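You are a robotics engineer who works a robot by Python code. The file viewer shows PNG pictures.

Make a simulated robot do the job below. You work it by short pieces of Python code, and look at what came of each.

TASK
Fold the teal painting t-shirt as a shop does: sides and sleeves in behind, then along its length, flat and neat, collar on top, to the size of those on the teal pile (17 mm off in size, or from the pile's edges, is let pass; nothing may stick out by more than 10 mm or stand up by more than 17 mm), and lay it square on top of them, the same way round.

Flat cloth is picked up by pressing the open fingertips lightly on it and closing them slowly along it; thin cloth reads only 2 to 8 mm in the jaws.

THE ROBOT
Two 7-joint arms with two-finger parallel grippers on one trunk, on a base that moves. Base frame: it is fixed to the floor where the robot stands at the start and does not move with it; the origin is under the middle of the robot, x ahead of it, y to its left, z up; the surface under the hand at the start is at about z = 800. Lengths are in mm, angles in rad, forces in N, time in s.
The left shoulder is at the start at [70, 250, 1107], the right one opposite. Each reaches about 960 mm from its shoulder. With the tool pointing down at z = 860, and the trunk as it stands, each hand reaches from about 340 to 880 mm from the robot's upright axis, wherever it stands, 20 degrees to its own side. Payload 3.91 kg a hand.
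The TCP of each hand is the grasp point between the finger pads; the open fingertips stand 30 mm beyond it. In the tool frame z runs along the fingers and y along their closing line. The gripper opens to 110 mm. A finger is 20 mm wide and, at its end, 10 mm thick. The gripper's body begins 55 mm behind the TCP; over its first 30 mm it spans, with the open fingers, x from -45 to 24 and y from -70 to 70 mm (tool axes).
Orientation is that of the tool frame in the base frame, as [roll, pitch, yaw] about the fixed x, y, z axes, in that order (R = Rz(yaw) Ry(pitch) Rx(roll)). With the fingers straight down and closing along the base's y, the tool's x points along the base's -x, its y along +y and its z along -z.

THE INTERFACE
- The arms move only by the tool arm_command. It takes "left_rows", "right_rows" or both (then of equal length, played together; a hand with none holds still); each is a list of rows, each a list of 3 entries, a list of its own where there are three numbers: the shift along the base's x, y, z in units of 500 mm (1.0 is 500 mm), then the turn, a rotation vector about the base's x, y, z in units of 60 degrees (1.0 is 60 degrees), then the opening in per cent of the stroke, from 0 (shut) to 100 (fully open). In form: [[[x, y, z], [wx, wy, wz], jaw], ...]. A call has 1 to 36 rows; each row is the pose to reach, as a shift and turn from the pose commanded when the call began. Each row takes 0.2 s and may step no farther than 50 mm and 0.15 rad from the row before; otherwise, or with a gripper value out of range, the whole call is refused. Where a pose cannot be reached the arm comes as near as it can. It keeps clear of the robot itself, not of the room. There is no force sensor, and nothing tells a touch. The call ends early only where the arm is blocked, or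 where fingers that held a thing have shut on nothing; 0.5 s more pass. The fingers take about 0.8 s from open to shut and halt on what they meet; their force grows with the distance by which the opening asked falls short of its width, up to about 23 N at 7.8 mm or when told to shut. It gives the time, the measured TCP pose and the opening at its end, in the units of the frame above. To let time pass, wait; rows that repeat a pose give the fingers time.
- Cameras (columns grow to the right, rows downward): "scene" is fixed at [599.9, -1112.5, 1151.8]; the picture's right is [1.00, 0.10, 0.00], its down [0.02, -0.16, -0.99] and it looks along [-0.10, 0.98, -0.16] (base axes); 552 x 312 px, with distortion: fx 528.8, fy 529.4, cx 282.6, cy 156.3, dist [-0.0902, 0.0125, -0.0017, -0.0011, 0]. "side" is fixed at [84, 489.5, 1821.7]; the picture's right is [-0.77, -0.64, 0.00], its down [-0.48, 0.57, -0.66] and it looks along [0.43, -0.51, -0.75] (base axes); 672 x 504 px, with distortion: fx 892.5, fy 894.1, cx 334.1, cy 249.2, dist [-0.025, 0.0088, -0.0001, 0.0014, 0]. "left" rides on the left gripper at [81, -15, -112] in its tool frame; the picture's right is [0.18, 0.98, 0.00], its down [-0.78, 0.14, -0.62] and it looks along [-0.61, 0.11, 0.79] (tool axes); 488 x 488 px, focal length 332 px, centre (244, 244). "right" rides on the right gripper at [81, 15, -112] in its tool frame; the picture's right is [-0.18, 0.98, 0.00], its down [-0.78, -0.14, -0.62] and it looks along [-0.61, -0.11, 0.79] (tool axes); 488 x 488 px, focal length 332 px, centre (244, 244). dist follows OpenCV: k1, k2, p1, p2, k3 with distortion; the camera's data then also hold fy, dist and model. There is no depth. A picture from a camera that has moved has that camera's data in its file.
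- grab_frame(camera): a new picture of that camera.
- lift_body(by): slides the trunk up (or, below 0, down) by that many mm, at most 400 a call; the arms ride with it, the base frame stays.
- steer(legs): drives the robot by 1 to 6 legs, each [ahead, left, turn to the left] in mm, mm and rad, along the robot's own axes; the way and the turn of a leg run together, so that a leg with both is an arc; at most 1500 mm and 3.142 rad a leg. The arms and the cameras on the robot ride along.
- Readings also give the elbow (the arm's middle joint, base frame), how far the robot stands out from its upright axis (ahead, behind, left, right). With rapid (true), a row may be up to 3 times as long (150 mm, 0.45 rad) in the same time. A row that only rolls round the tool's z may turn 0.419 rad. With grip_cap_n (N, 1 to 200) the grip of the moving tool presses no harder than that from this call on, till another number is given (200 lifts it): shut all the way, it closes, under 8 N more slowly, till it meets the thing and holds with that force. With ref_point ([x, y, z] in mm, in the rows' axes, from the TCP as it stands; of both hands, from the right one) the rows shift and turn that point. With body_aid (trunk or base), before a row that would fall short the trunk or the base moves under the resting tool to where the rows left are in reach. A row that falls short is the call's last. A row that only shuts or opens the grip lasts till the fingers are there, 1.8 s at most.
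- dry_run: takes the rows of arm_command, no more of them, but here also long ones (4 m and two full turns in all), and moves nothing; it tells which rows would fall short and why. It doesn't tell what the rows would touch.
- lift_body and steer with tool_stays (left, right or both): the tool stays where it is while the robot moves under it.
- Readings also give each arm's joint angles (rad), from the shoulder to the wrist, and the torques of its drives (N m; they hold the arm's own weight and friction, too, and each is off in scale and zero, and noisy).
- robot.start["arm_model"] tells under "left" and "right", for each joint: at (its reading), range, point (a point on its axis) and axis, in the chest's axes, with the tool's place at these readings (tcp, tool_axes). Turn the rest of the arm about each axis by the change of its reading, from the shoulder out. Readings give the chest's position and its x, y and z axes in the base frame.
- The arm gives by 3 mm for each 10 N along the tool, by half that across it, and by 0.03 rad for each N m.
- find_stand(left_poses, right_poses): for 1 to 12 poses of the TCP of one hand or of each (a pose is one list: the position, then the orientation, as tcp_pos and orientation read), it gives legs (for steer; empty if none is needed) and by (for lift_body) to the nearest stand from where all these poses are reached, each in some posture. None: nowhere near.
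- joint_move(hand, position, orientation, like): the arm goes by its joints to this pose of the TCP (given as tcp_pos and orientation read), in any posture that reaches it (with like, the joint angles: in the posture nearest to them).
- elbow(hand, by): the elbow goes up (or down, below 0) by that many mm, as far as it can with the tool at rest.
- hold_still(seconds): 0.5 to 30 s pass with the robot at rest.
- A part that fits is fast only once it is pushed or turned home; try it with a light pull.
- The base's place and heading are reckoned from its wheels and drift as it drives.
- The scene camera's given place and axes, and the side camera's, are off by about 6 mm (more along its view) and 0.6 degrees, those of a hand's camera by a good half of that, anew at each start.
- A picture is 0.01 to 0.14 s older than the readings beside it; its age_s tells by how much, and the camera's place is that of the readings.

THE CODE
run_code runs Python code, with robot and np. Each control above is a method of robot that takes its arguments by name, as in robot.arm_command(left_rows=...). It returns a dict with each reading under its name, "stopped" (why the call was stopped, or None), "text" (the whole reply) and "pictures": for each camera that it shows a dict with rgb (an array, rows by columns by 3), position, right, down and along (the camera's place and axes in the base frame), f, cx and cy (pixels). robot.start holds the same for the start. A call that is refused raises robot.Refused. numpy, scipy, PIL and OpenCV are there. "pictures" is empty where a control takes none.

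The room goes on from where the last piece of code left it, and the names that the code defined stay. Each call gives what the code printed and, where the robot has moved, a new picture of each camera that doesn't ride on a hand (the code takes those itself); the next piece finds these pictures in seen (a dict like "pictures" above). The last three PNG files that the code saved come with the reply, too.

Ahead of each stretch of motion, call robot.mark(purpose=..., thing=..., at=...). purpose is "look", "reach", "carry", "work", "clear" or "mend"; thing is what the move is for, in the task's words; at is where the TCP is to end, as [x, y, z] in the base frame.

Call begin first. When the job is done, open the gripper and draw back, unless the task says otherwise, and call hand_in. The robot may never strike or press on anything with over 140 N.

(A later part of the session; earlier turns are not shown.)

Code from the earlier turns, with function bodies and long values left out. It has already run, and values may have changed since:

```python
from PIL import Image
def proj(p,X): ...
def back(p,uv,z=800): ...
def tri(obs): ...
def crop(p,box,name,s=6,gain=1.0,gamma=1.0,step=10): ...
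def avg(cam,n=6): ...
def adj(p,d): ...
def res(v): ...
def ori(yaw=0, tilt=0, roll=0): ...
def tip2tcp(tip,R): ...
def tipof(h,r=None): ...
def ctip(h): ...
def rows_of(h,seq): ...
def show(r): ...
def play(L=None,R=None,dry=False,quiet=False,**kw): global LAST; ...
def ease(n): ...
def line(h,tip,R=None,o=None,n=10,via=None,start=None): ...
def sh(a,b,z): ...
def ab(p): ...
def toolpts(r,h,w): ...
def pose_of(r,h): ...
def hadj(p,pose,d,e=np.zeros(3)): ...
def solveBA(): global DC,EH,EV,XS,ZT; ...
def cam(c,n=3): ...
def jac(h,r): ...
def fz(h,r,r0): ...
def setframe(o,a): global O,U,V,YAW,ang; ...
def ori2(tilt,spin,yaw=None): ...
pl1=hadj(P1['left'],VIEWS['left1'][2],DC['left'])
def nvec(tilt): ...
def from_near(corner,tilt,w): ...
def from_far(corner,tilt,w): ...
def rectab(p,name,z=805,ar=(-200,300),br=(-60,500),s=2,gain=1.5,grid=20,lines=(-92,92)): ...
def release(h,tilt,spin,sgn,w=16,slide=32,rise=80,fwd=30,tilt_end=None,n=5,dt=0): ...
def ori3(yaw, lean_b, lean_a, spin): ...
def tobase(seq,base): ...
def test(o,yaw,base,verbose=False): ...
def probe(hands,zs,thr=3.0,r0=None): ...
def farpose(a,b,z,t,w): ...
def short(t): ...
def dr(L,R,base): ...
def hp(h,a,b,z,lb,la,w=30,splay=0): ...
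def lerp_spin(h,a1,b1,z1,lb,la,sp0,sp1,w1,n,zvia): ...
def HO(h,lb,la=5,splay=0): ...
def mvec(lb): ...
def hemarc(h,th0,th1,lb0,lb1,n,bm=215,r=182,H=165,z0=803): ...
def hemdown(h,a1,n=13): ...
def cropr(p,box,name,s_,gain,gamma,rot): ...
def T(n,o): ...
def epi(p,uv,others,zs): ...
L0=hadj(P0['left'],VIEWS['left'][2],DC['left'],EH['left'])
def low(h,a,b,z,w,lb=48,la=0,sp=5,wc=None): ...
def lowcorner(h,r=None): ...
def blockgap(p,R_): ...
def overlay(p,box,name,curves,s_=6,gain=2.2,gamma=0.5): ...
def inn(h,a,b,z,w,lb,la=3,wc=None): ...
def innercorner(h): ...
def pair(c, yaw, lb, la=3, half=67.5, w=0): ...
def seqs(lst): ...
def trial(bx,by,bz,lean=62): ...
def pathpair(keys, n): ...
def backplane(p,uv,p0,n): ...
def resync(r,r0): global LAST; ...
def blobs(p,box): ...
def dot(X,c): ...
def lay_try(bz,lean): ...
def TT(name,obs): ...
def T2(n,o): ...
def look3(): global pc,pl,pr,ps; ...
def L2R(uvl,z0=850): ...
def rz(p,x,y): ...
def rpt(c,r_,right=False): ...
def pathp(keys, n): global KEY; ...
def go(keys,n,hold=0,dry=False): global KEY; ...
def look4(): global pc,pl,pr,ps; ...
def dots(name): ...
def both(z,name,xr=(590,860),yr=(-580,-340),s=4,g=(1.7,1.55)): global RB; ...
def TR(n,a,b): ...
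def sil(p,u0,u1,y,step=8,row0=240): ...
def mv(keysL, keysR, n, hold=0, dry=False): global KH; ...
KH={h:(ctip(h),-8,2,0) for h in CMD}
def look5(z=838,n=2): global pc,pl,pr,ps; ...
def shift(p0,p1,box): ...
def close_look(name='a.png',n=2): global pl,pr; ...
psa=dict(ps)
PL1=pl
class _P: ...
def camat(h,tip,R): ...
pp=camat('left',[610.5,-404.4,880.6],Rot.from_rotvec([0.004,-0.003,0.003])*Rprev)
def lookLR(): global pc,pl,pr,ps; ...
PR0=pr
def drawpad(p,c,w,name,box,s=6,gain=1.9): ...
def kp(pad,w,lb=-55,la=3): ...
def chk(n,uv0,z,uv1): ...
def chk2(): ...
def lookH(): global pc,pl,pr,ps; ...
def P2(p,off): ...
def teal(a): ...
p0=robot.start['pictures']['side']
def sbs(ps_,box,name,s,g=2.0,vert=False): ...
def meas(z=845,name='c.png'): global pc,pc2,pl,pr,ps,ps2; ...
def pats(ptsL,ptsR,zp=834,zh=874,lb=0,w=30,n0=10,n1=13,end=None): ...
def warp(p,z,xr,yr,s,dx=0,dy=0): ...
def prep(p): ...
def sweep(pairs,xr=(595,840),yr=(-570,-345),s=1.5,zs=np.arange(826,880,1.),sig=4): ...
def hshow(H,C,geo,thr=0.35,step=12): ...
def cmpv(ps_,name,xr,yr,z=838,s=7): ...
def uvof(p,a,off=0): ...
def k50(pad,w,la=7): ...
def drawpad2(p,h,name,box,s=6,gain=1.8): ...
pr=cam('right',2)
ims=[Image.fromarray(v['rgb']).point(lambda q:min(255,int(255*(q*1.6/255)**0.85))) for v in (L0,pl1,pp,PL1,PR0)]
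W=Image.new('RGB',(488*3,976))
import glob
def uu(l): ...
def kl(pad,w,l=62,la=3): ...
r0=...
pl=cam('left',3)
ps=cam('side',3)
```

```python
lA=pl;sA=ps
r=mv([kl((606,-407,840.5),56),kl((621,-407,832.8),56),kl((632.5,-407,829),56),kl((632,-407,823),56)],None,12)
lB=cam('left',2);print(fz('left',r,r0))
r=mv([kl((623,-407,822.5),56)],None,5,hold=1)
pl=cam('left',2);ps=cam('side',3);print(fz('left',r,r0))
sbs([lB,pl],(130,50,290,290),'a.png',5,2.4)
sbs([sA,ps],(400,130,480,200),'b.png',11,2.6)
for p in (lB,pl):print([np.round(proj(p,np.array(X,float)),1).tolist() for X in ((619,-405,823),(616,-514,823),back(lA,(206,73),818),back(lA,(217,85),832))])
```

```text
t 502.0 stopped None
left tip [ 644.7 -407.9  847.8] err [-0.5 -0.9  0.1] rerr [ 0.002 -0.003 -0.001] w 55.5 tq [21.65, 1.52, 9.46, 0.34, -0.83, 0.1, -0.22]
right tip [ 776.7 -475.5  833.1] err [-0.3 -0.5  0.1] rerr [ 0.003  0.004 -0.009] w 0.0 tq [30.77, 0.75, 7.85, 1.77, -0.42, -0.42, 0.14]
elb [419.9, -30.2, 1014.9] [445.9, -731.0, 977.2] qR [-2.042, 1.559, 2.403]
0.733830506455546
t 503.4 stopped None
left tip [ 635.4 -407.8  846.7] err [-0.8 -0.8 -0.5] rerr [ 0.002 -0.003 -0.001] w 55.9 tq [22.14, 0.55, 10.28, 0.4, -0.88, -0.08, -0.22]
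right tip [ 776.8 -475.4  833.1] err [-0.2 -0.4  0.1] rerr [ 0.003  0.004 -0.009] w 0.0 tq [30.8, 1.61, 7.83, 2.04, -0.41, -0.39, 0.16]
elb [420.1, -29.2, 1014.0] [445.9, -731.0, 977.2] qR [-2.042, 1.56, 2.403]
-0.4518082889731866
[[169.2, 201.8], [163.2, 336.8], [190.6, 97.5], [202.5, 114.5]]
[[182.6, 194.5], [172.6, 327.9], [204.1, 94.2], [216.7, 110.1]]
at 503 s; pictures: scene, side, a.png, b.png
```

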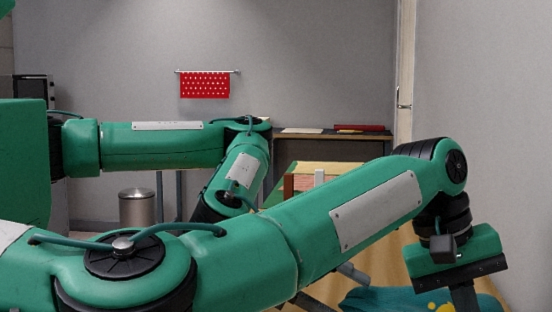

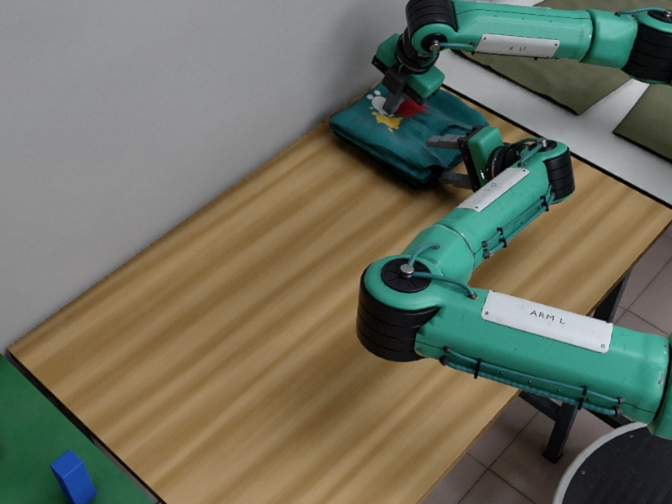

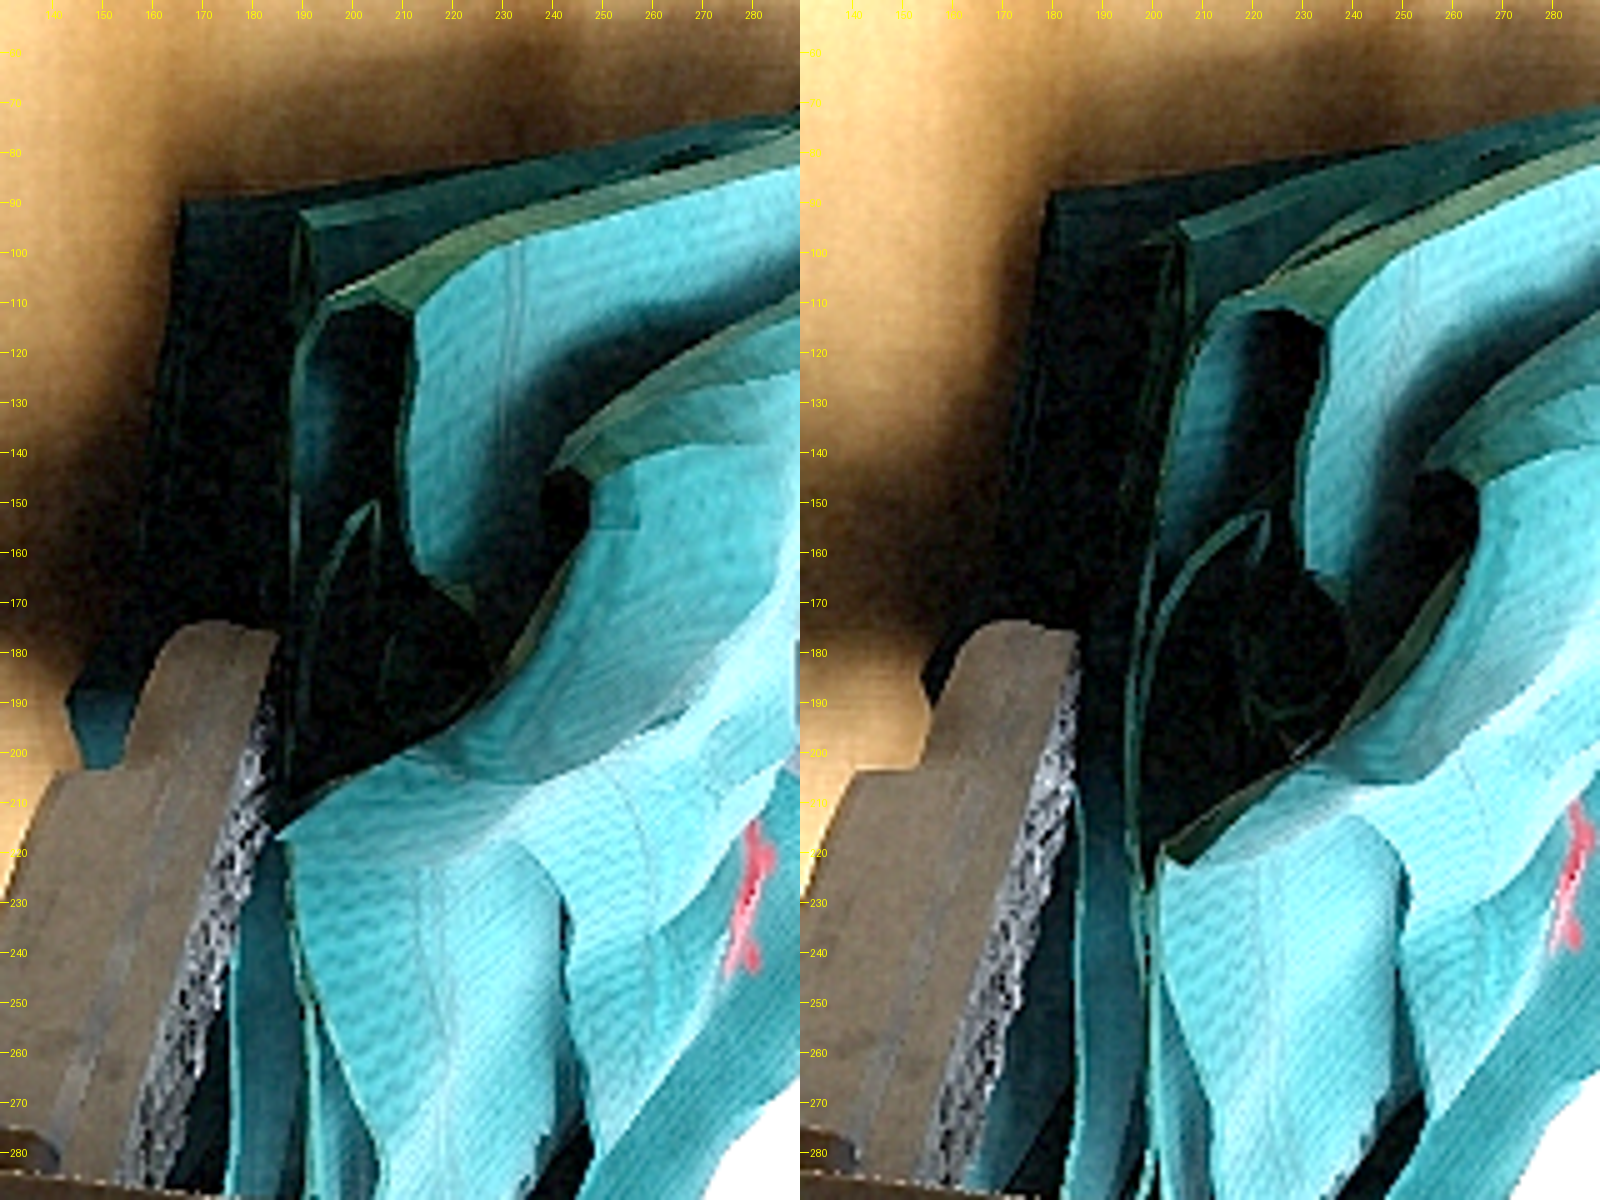

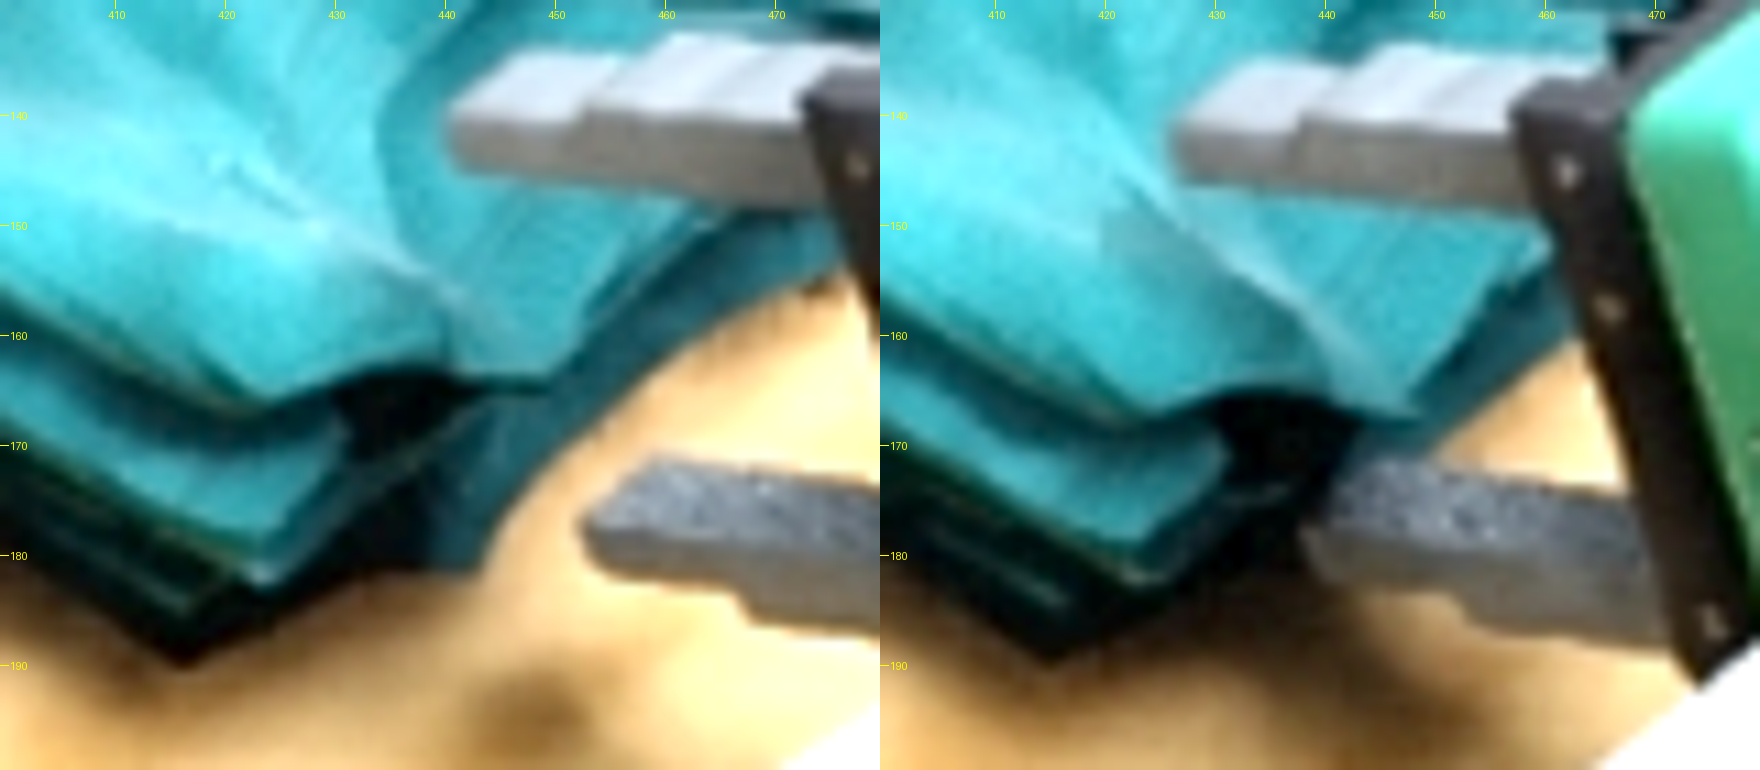

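```python
robot.mark(purpose="work",thing="teal painting t-shirt, pat the sides flat",at=[668,-383,864])
r=mv([kl((596,-407,829),56),kl((588,-402,868),50),((630,-388,915),-26,1,36),((666,-383,874),0,0,30)],[((776,-476,872),-18,0,0),((735,-505,905),-8,0,18),((662,-530,874),0,0,30)],22)
r=mv([((666,-383,845),0,0,30),((667,-382,833),0,0,30),((676,-381,832),0,0,30)],[((662,-530,845),0,0,30),((663,-530,833),0,0,30),((672,-529,832),0,0,30)],12,hold=1)
r=mv([((676,-381,862),0,0,30),((712,-384,900),-4,0,30)],[((672,-529,862),0,0,30),((709,-529,900),-4,0,30)],9,hold=2)
meas()
crop(ps,(300,40,510,200),'a.png',6,1.8,0.8)
```

```text
t 508.4 stopped None
left tip [ 665.4 -384.7  873.5] err [-0.6 -1.7 -0.5] rerr [ 0.005 -0.002 -0.003] w 30.7 tq [27.18, 1.12, 9.78, -0.01, -0.1, 0.14, -0.11]
right tip [ 661.5 -531.4  873.2] err [-0.5 -1.4 -0.8] rerr [ 0.002 -0.004 -0.004] w 30.0 tq [29.67, 1.27, 10.26, -0.34, -0.33, -0.16, 0.11]
elb [437.2, -93.0, 1049.1] [427.1, -812.9, 1019.1] qR [-1.618, 1.777, 2.529]
t 511.1 stopped None
left tip [ 674.9 -382.5  832.7] err [-1.1 -1.5  0.7] rerr [ 0.003  0.002 -0.003] w 29.6 tq [25.81, 1.5, 9.13, -0.1, -0.37, 0.17, -0.21]
right tip [ 670.5 -529.8  832.8] err [-1.5 -0.8  0.8] rerr [ 0.002 -0.002 -0.004] w 30.0 tq [28.95, 1.6, 8.79, -0.09, -0.56, -0.52, 0.18]
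elb [439.1, -96.1, 1026.0] [428.0, -809.1, 1000.2] qR [-1.656, 1.723, 2.505]
t 514.2 stopped None
left tip [ 712.4 -385.2  900. ] err [ 0.4 -1.2 -0. ] rerr [-0.002  0.    -0.002] w 30.0 tq [28.28, 1.86, 9.33, 0.07, -0.2, 0.16, -0.19]
right tip [ 708.9 -529.9  899.9] err [-0.1 -0.9 -0.1] rerr [-0.002  0.    -0.004] w 30.0 tq [30.9, 1.96, 9.31, 0.29, -0.46, -0.36, 0.22]
elb [440.0, -119.1, 1064.1] [435.0, -785.9, 1037.9] qR [-1.667, 1.756, 2.424]
[(620, 842.7), (631, 847.7), (642, 854.0), (653, 855.9), (665, 854.7), (676, 853.6), (687, 853.9), (698, 854.2), (711, 827.5), (720, 857.8), (731, 858.1), (742, 858.4), (753, 857.2), (776, 856.2), (787, 853.5), (798, 852.2), (809, 851.0), (821, 848.2), (833, 838.0)]
at 514 s; pictures: scene, side, c.png, b.png, a.png
```

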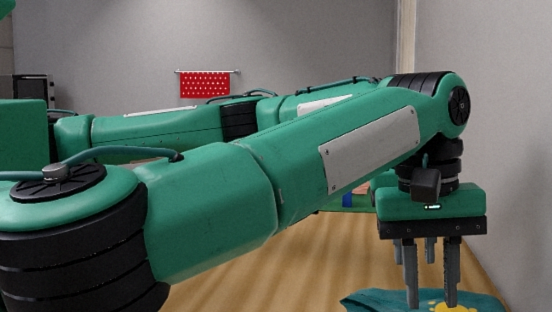

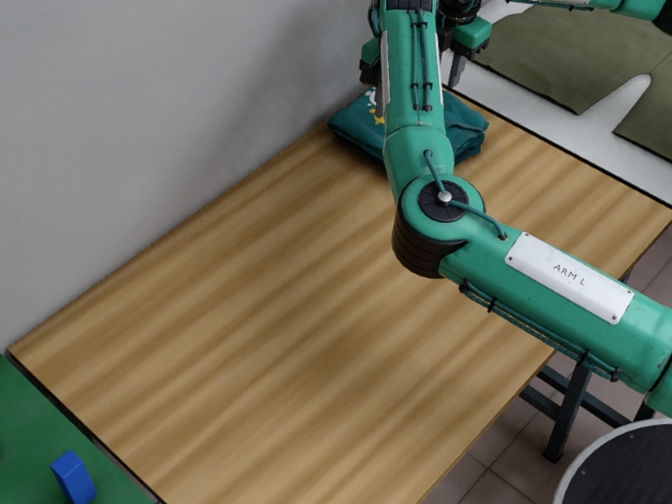

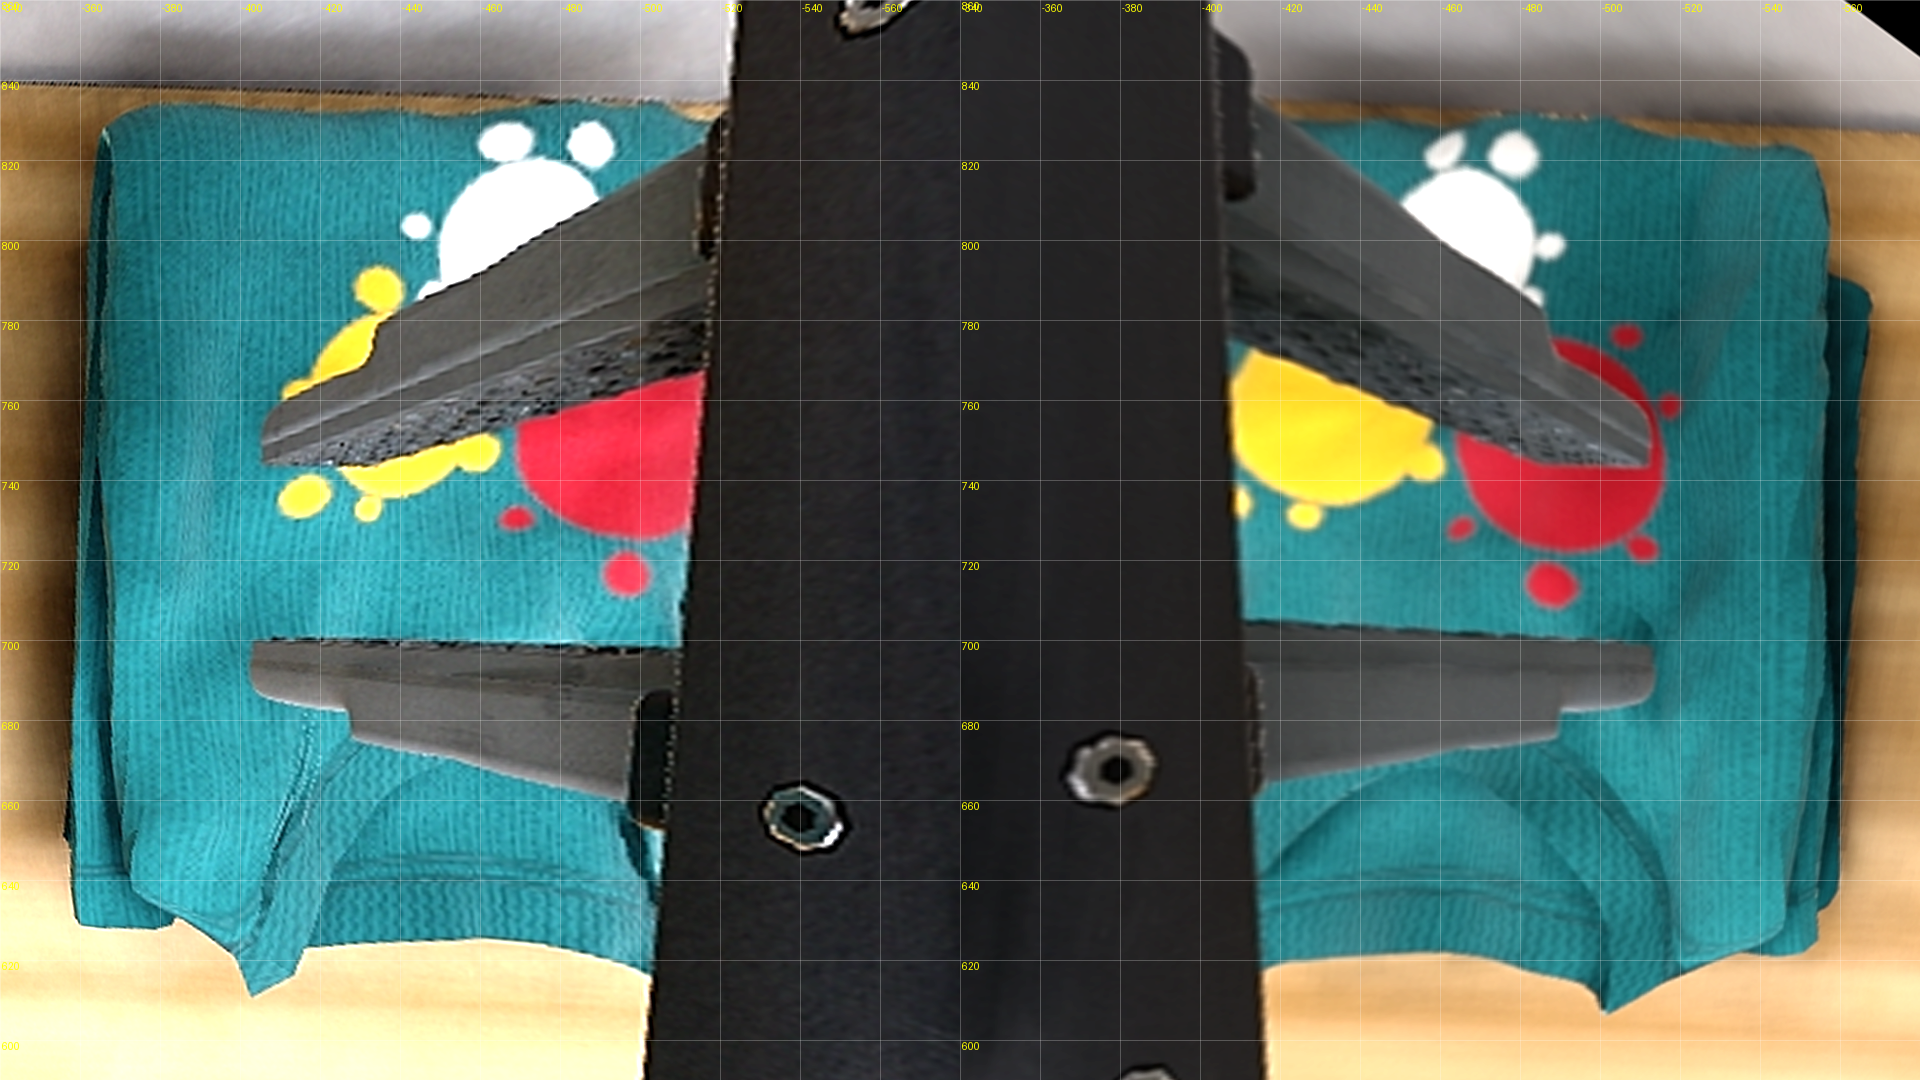

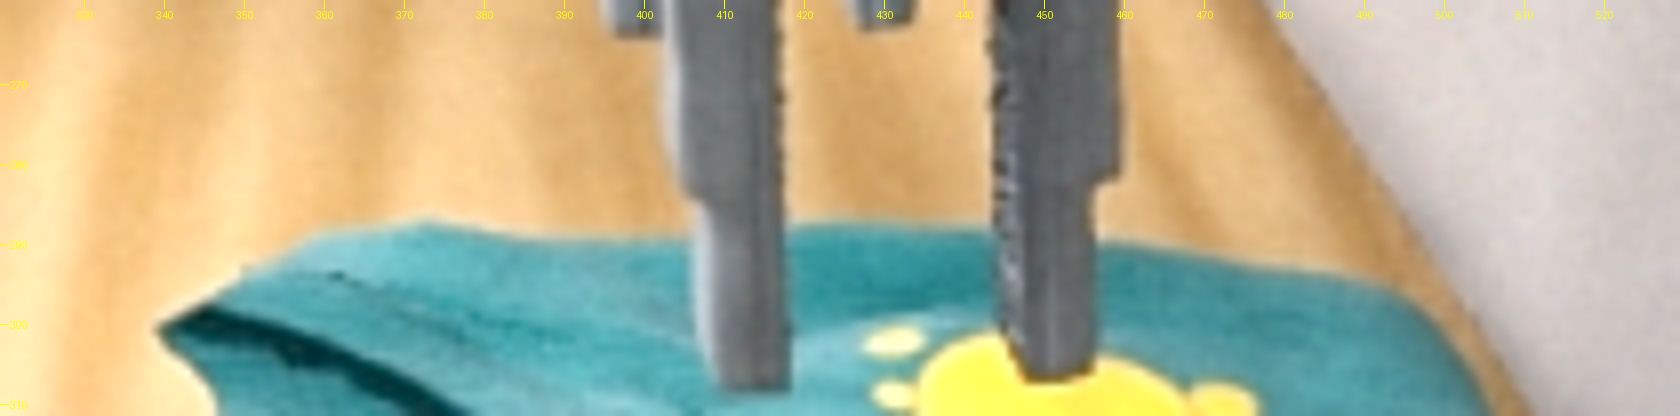

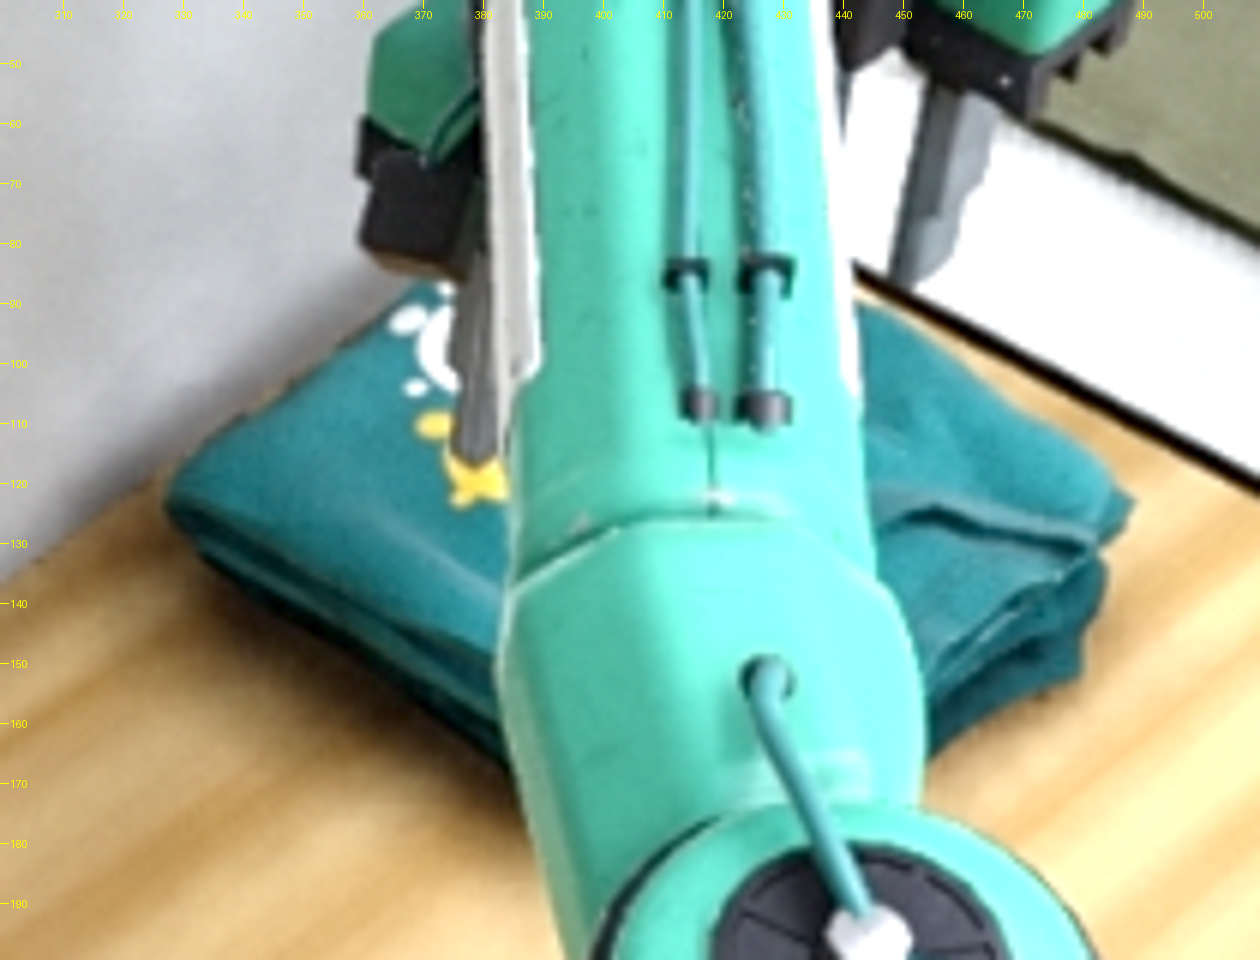

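```python
robot.mark(purpose="work",thing="teal painting t-shirt, pat sides and collar flat",at=[746,-382,862])
r=pats([(748,-381,832),(706,-382,833)],[(745,-533,832),(703,-531,833)],n0=10,n1=13)
r=mv([((706,-382,864),0,0,30),((650,-392,876),0,2,14),((610,-402,866),0,4,0),((610,-402,842),0,4,0),((614,-402,830),0,4,0)],[((703,-531,864),0,0,30),((648,-516,876),0,2,14),((607,-504,866),0,4,0),((607,-504,842),0,4,0),((611,-504,830),0,4,0)],22,hold=1)
robot.mark(purpose="clear",thing="teal painting t-shirt",at=[640,-345,1025])
r=mv([((611,-402,866),0,4,0),((625,-378,935),-2,2,50),((645,-345,995),-3,0,105)],[((608,-504,866),0,4,0),((623,-534,935),-2,2,50),((643,-570,995),-3,0,105)],16,hold=3)
meas(840)
crop(ps,(300,40,510,200),'a.png',6,1.8,0.8)
H,C,geo=sweep([(pl,pr,3)]);hshow(H,C,geo,0.3);print(pl['position'],pr['position'])
```

```text
t 516.6 stopped None
left tip [ 748.2 -382.1  832.8] err [ 0.2 -1.1  0.8] rerr [-0.002 -0.006 -0.002] w 29.6 tq [27.95, 0.99, 6.85, 0.62, -0.1, 0.01, -0.23]
right tip [ 744.6 -534.3  832.9] err [-0.4 -1.3  0.9] rerr [-0.002 -0.006 -0.005] w 30.0 tq [30.22, 1.93, 7.24, 0.33, -0.39, -0.26, 0.11]
elb [445.9, -159.9, 1030.1] [444.2, -753.8, 1011.1] qR [-1.688, 1.693, 2.283]
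t 520.7 stopped None
left tip [ 705.7 -383.2  834.1] err [-0.3 -1.2  1.1] rerr [-0.002 -0.006 -0.002] w 30.0 tq [25.65, 1.27, 7.71, 0.54, -0.15, 0.01, -0.26]
right tip [ 702.7 -531.9  834.4] err [-0.3 -0.9  1.4] rerr [-0.004 -0.007 -0.005] w 30.0 tq [28.72, 1.25, 7.95, -0.1, -0.33, -0.17, 0.14]
elb [443.0, -118.0, 1028.0] [435.0, -788.1, 1005.1] qR [-1.672, 1.716, 2.417]
t 525.8 stopped None
left tip [ 614.2 -403.   829.8] err [ 0.2 -1.  -0.2] rerr [ 0.002 -0.002  0.   ] w 0.0 tq [25.86, 0.85, 10.58, 0.32, -0.11, 0.17, -0.26]
right tip [ 610.3 -504.6  829.5] err [-0.7 -0.6 -0.5] rerr [-0.002 -0.003 -0.009] w 0.0 tq [27.99, 1.52, 10.08, 0.32, -0.37, -0.34, 0.18]
elb [432.0, -63.7, 1015.9] [417.8, -833.0, 985.9] qR [-1.628, 1.691, 2.684]
t 529.9 stopped None
left tip [ 645.3 -346.3  994.5] err [ 0.3 -1.3 -0.5] rerr [ 0.     0.003 -0.004] w 105.1 tq [26.88, 0.8, 10.08, -0.32, -0.21, 0.03, -0.1]
right tip [ 642.9 -570.8  994.8] err [-0.1 -0.8 -0.2] rerr [0.002 0.002 0.   ] w 104.7 tq [28.45, 0.13, 9.69, -3.07, -0.4, -0.25, 0.19]
elb [419.0, -61.9, 1105.1] [398.9, -845.2, 1115.0] qR [-1.407, 1.808, 2.505]
[(620, 841.2), (631, 850.7), (642, 855.5), (653, 857.4), (665, 856.2), (676, 855.1), (687, 856.9), (698, 857.2), (709, 856.0), (720, 854.8), (731, 855.1), (742, 855.4), (753, 857.2), (765, 855.9), (776, 854.7), (787, 855.0), (798, 852.2), (809, 851.0), (821, 848.2), (832, 839.5)]
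     -364 -376 -388 -400 -412 -424 -436 -448 -460 -472 -484 -496 -508 -520 -532 -544
 824    .    .    .    .    .    .    .    .    .    .    .    .    .    .    .    .
 812    .    .    .    .   48    .    .    .    .    .    .    .    .    .    .    .
 800    .    .    .    .    .    .    .    .    .    .    .    .    .    .    .    .
 788    .    .    .    .   48    .    .    .    .    .    .    .    .   27    .    .
 776    .    .    .    .    .    .    .    .    .   49   50   52    .    .    .    .
 764    .    .    .    .   51   51   47   45    .   61   51   56   44    .    .    .
 752    .    .    .    .   52   51   47   45   45   47   41   69   51    .    .    .
 740    .    .    .    .   51   50   46   45   45   46   47   55    .    .    .    .
 728    .    .    .    .   49   48   47   47    .   47   47   47    .    .    .    .
 716    .   29    .    .    .   47   47    .    .    .   51   50    .    .    .    .
 704    .   31    .   55    .   46    .   48    .   51   73   51    .   48    .    .
 692    .    .    .    .    .   72    .   49   48   51    .    .    .   40    .    .
 680    .    .    .    .   67    .   47   47   52   47   49    .    .   52    .    .
 668    .    .    .   53    .   47   47   44   41   45    .   64    .    .    .    .
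 656    .   37   40    .    .   65   46   38    .    .    .   52    .   53    .    .
 644    .   35    .   56   37   58   38   35   55   47   51   36   51   53   34    .
 632    .   41   54   54   50   37   34   27    .    .   51   48   47    .    .    .
 620    .    .    .    .   50    .    .    .    .    .   31   28   46    .    .    .
 608    .    .    .    .    .    .    .    .    .    .    .    .    .    .    .    .
[ 626.11564314 -260.45779752 1137.64657636] [ 617.21935016 -649.45160731 1132.6318152 ]
at 530 s; pictures: scene, side, c.png, b.png, a.png
```

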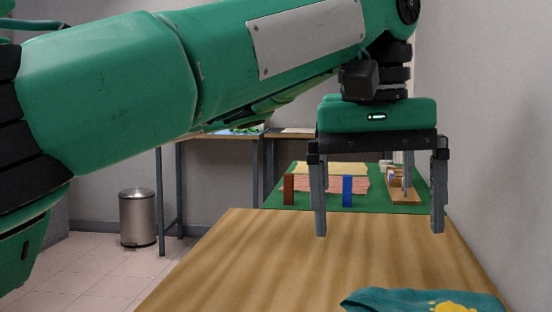

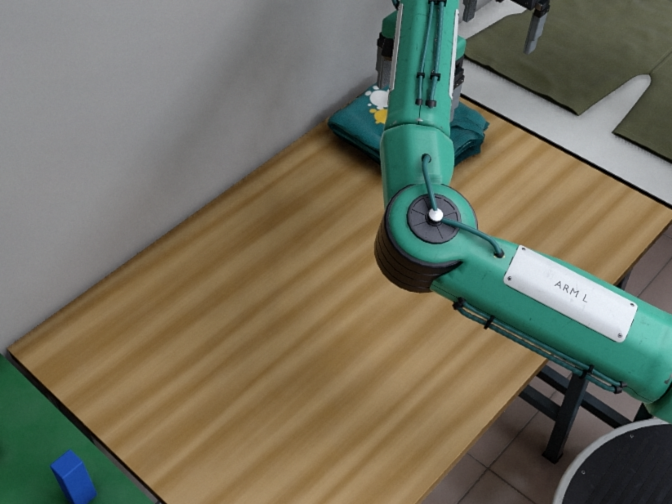

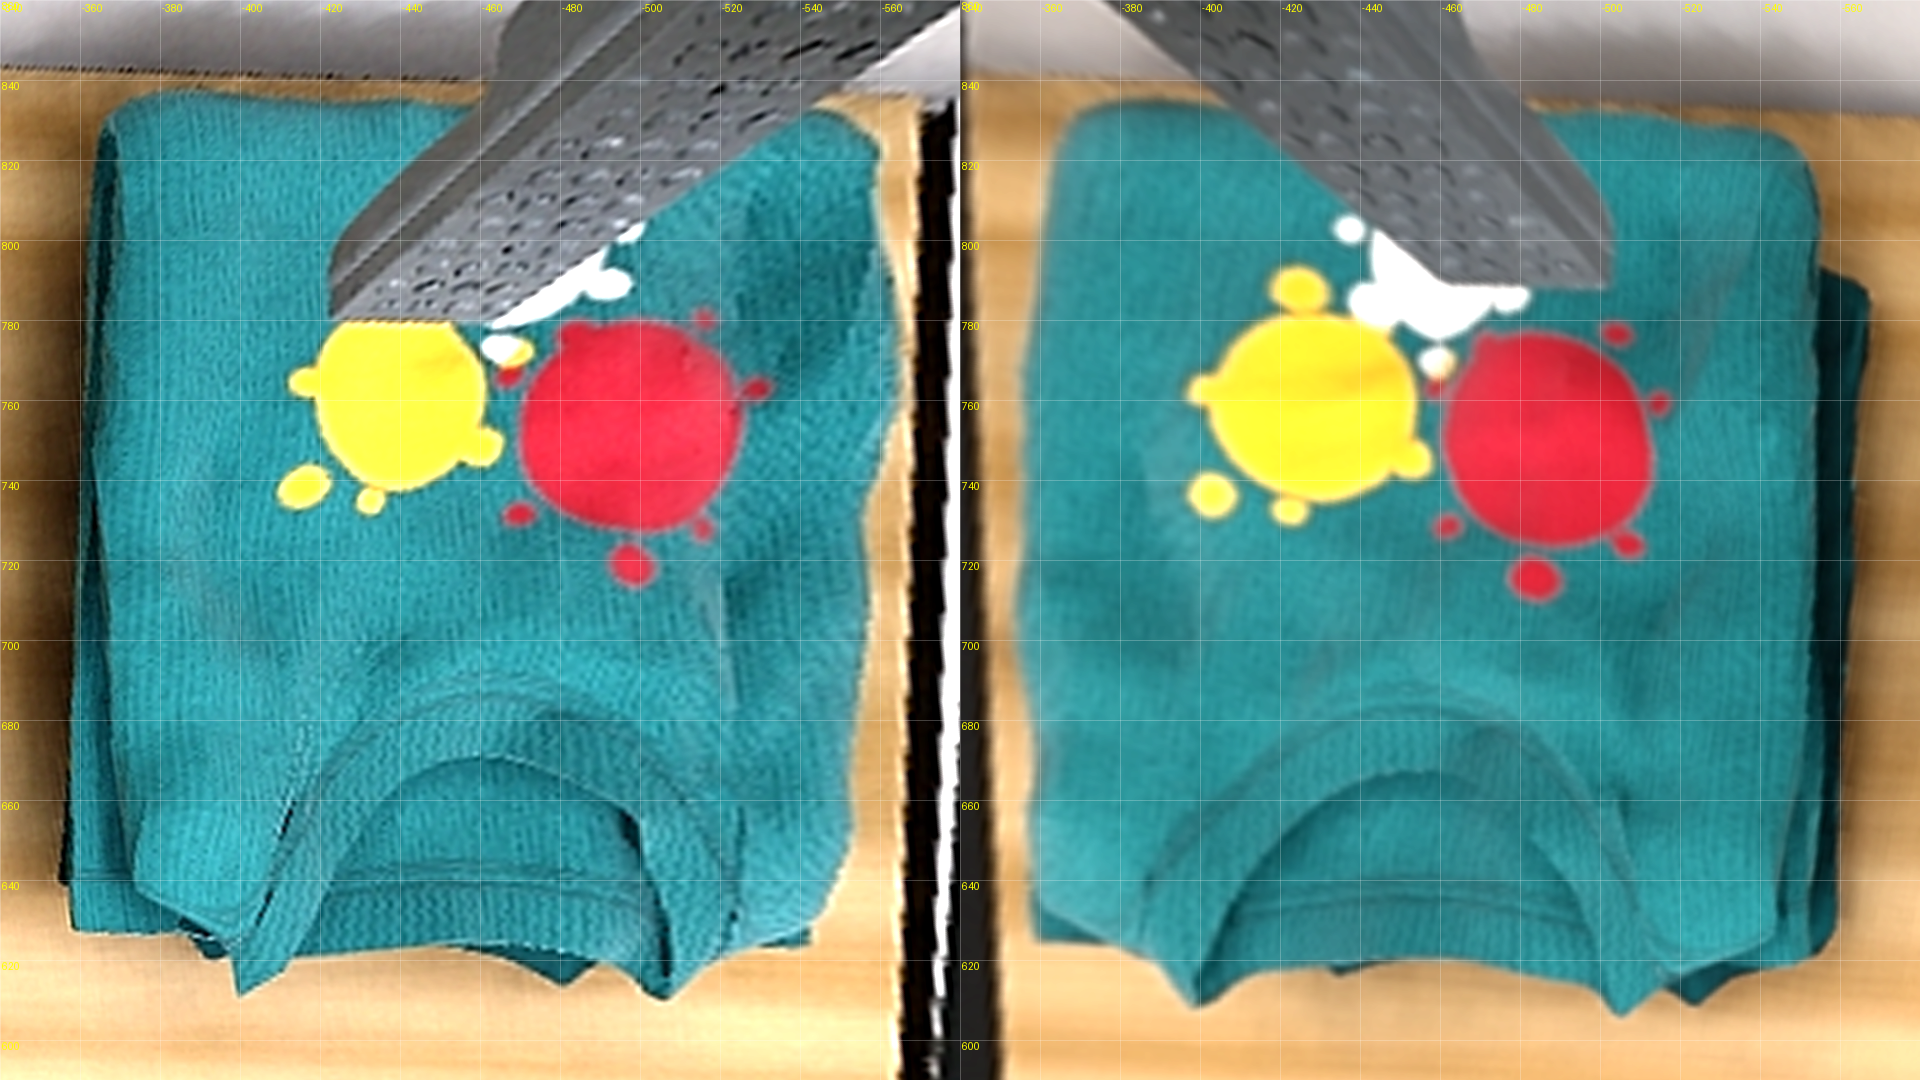

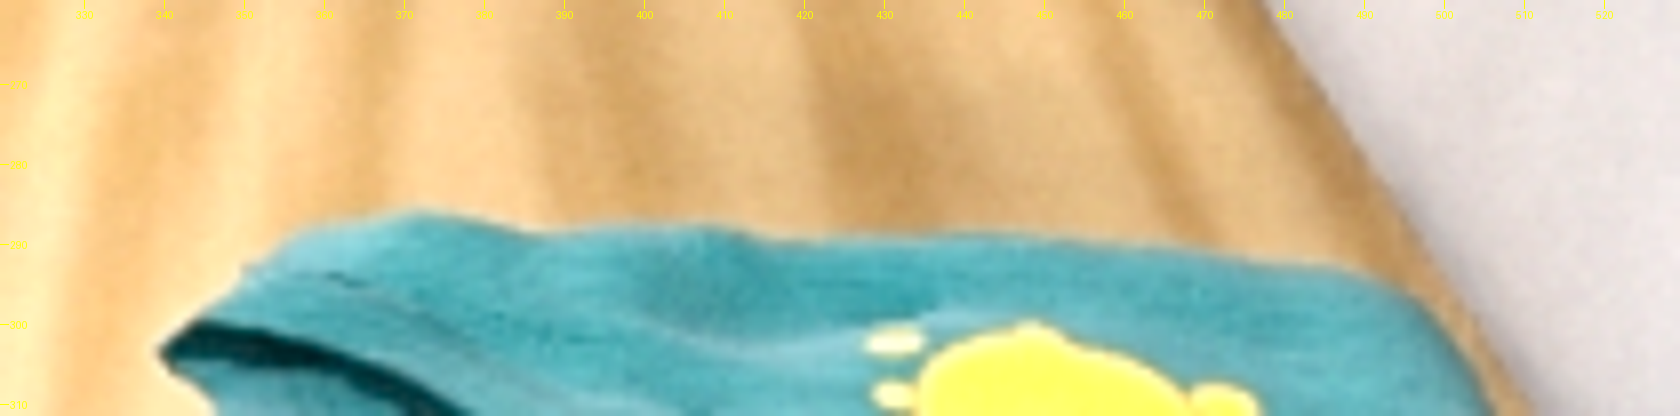

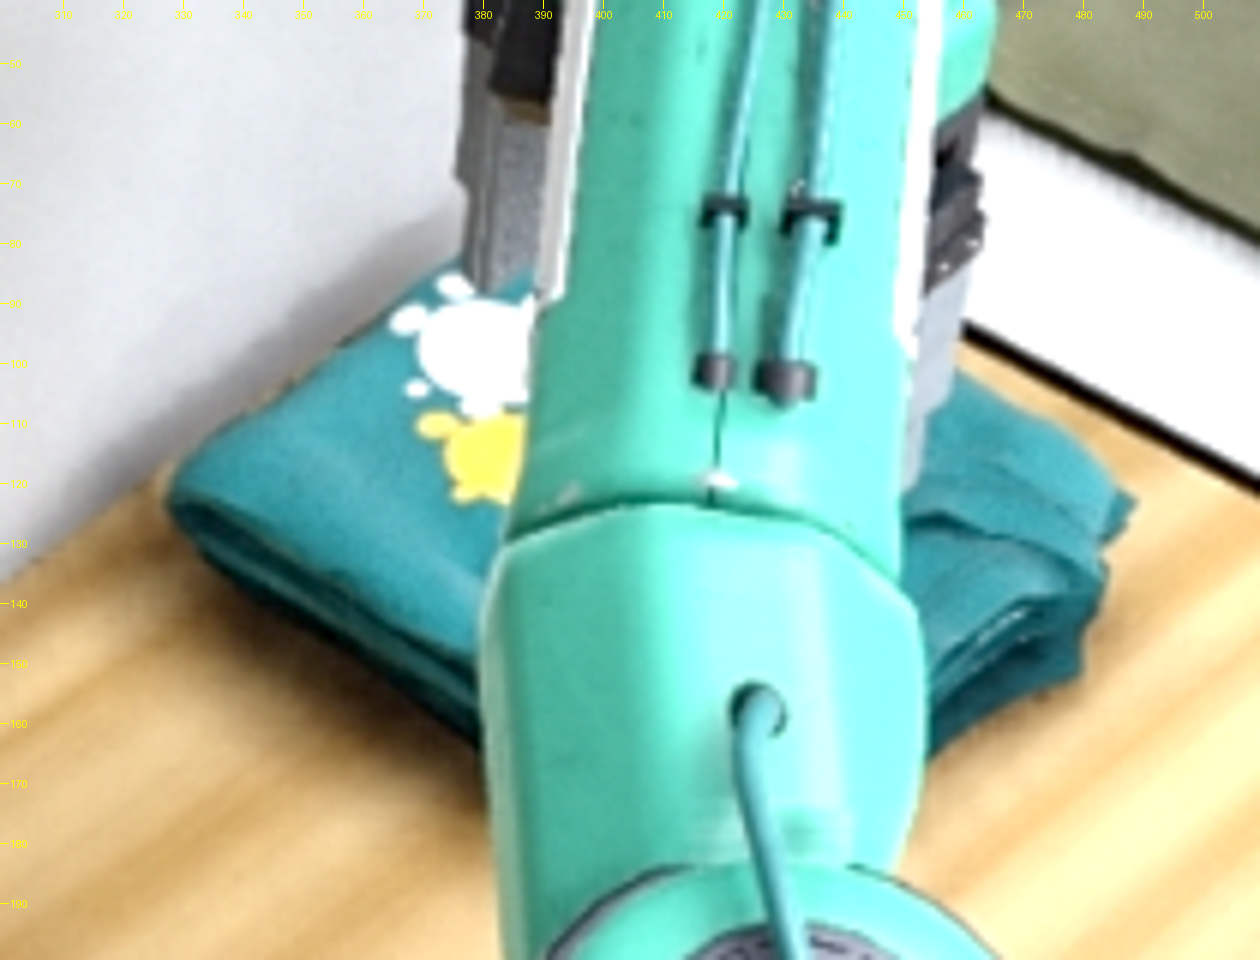

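```python
robot.mark(purpose="work",thing="teal painting t-shirt, smooth the left shoulder",at=[647,-375,864])
PLc,PRc=pl,pr
r=mv([((650,-375,915),-1,0,40),((654,-386,872),0,0,8),((654,-386,843),0,0,8)],[((655,-545,915),-1,0,50),((664,-530,868),0,0,30),((664,-530,835),0,0,30)],16)
lA=cam('left',2)
r=mv([((648,-375,843),0,0,8)],None,5)
lB=cam('left',2)
cmpv([lA,lB],'a.png',(595,695),(-430,-340),z=842)
```

```text
t 533.8 stopped None
left tip [ 653.6 -387.4  842.8] err [-0.4 -1.4 -0.2] rerr [ 0.005 -0.004 -0.004] w 8.1 tq [26.51, 1.31, 10.48, -0.46, -0.04, -0.1, -0.13]
right tip [ 664.  -531.1  834.3] err [ 0.  -1.1 -0.7] rerr [-0.002 -0.001 -0.005] w 30.0 tq [28.56, 0.77, 9.31, -1.38, -0.34, -0.3, 0.18]
elb [436.9, -85.8, 1030.8] [424.0, -817.2, 1039.1] qR [-1.52, 1.618, 2.527]
t 535.1 stopped None
left tip [ 648.2 -376.5  842.9] err [ 0.2 -1.5 -0.1] rerr [ 0.005 -0.006 -0.002] w 8.1 tq [26.06, 1.72, 10.68, 0.29, -0.1, 0.01, -0.13]
right tip [ 663.9 -530.9  834.3] err [-0.1 -0.9 -0.7] rerr [-0.002 -0.001 -0.005] w 30.0 tq [28.83, 1.46, 9.34, -1.22, -0.33, -0.23, 0.18]
elb [433.8, -73.0, 1030.0] [424.0, -817.2, 1039.1] qR [-1.52, 1.618, 2.527]
at 535 s; pictures: scene, side, a.png
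```

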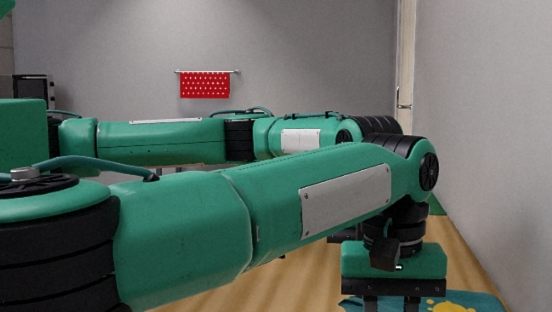

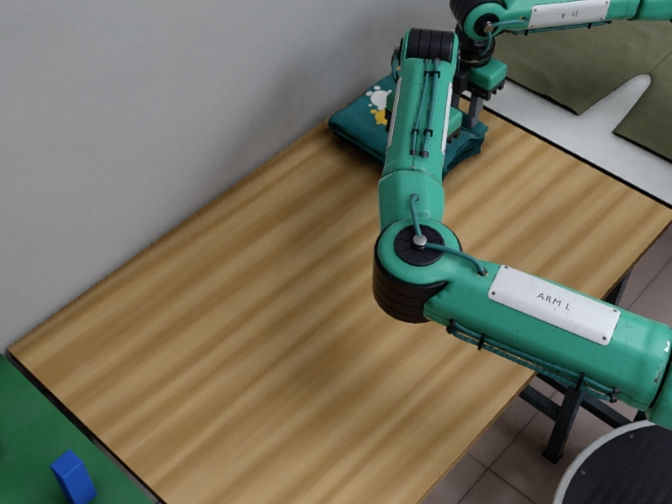

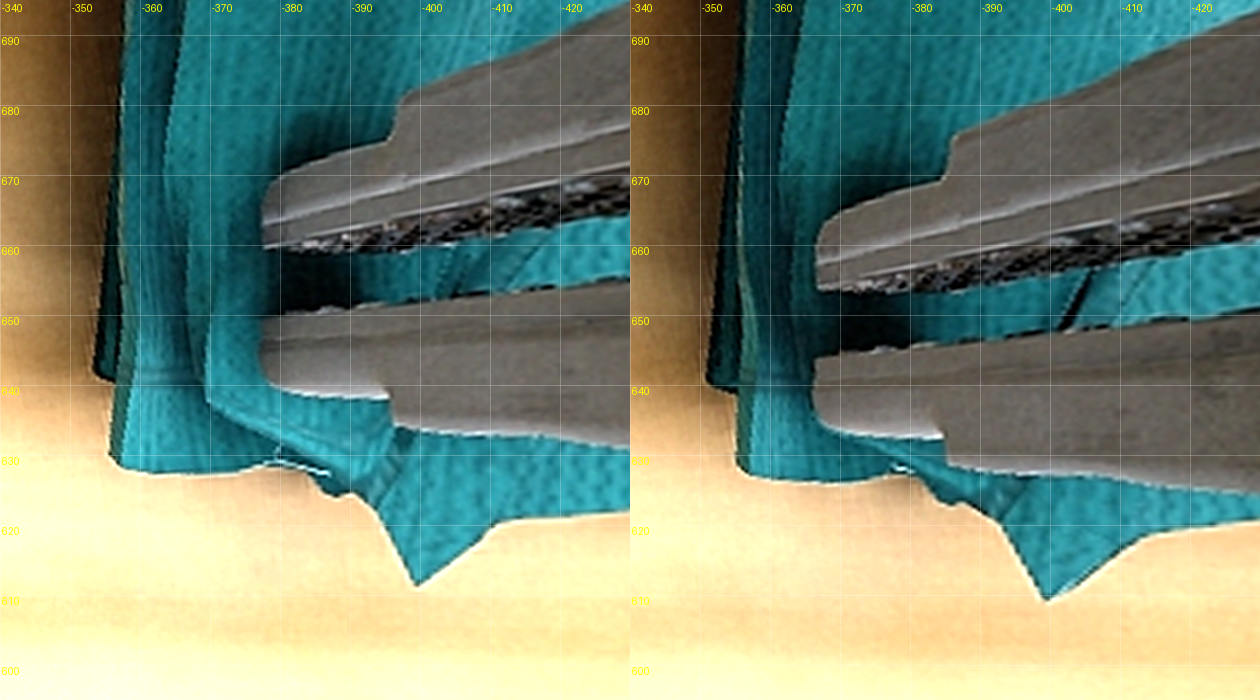

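```python
print(KH)
robot.mark(purpose="work",thing="left shoulder of the folded teal t-shirt, pressed flat",at=[648,-375,864])
r=mv([((648,-375,835),0,0,8)],None,3)
robot.mark(purpose="clear",thing="folded teal t-shirt on the pile",at=[645,-345,1025])
r=mv([((648,-375,868),0,0,8),((645,-345,995),-3,0,105)],[((664,-530,868),0,0,30),((643,-570,995),-3,0,105)],16,hold=2)
meas(840)
```

```text
{'left': ((648, -375, 843), 0, 0, 8), 'right': ((664, -530, 835), 0, 0, 30)}
t 536.1 stopped None
left tip [ 647.9 -376.5  835.1] err [-0.1 -1.5  0.1] rerr [ 0.003 -0.004 -0.002] w 8.1 tq [25.26, 0.12, 10.17, 0.35, -0.15, 0.04, -0.34]
right tip [ 663.9 -530.9  834.4] err [-0.1 -0.9 -0.6] rerr [-0.002 -0.001 -0.005] w 30.0 tq [28.6, 1.35, 9.32, -1.42, -0.35, -0.24, 0.14]
elb [433.9, -73.2, 1025.1] [425.0, -817.0, 1039.1] qR [-1.52, 1.618, 2.527]
t 539.8 stopped None
left tip [ 645.3 -346.2  994.4] err [ 0.3 -1.2 -0.6] rerr [0.005 0.002 0.005] w 105.5 tq [26.24, 0.11, 9.08, -1.25, -0.07, 0.08, -0.11]
right tip [ 643.3 -570.8  994.1] err [ 0.3 -0.8 -0.9] rerr [-0.006 -0.     0.   ] w 104.7 tq [29.01, 1.18, 9.79, -3.1, -0.36, -0.15, 0.12]
elb [419.1, -62.0, 1106.0] [400.0, -844.1, 1113.0] qR [-1.419, 1.817, 2.506]
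[(609, 834.8), (620, 842.7), (631, 849.2), (642, 852.5), (653, 855.9), (665, 854.7), (676, 853.6), (687, 856.9), (698, 858.7), (709, 857.5), (720, 856.3), (731, 856.6), (742, 856.9), (753, 857.2), (765, 855.9), (776, 854.7), (787, 855.0), (798, 852.2), (809, 851.0), (821, 848.2), (832, 839.5)]
at 540 s; pictures: scene, side, c.png, b.png
```

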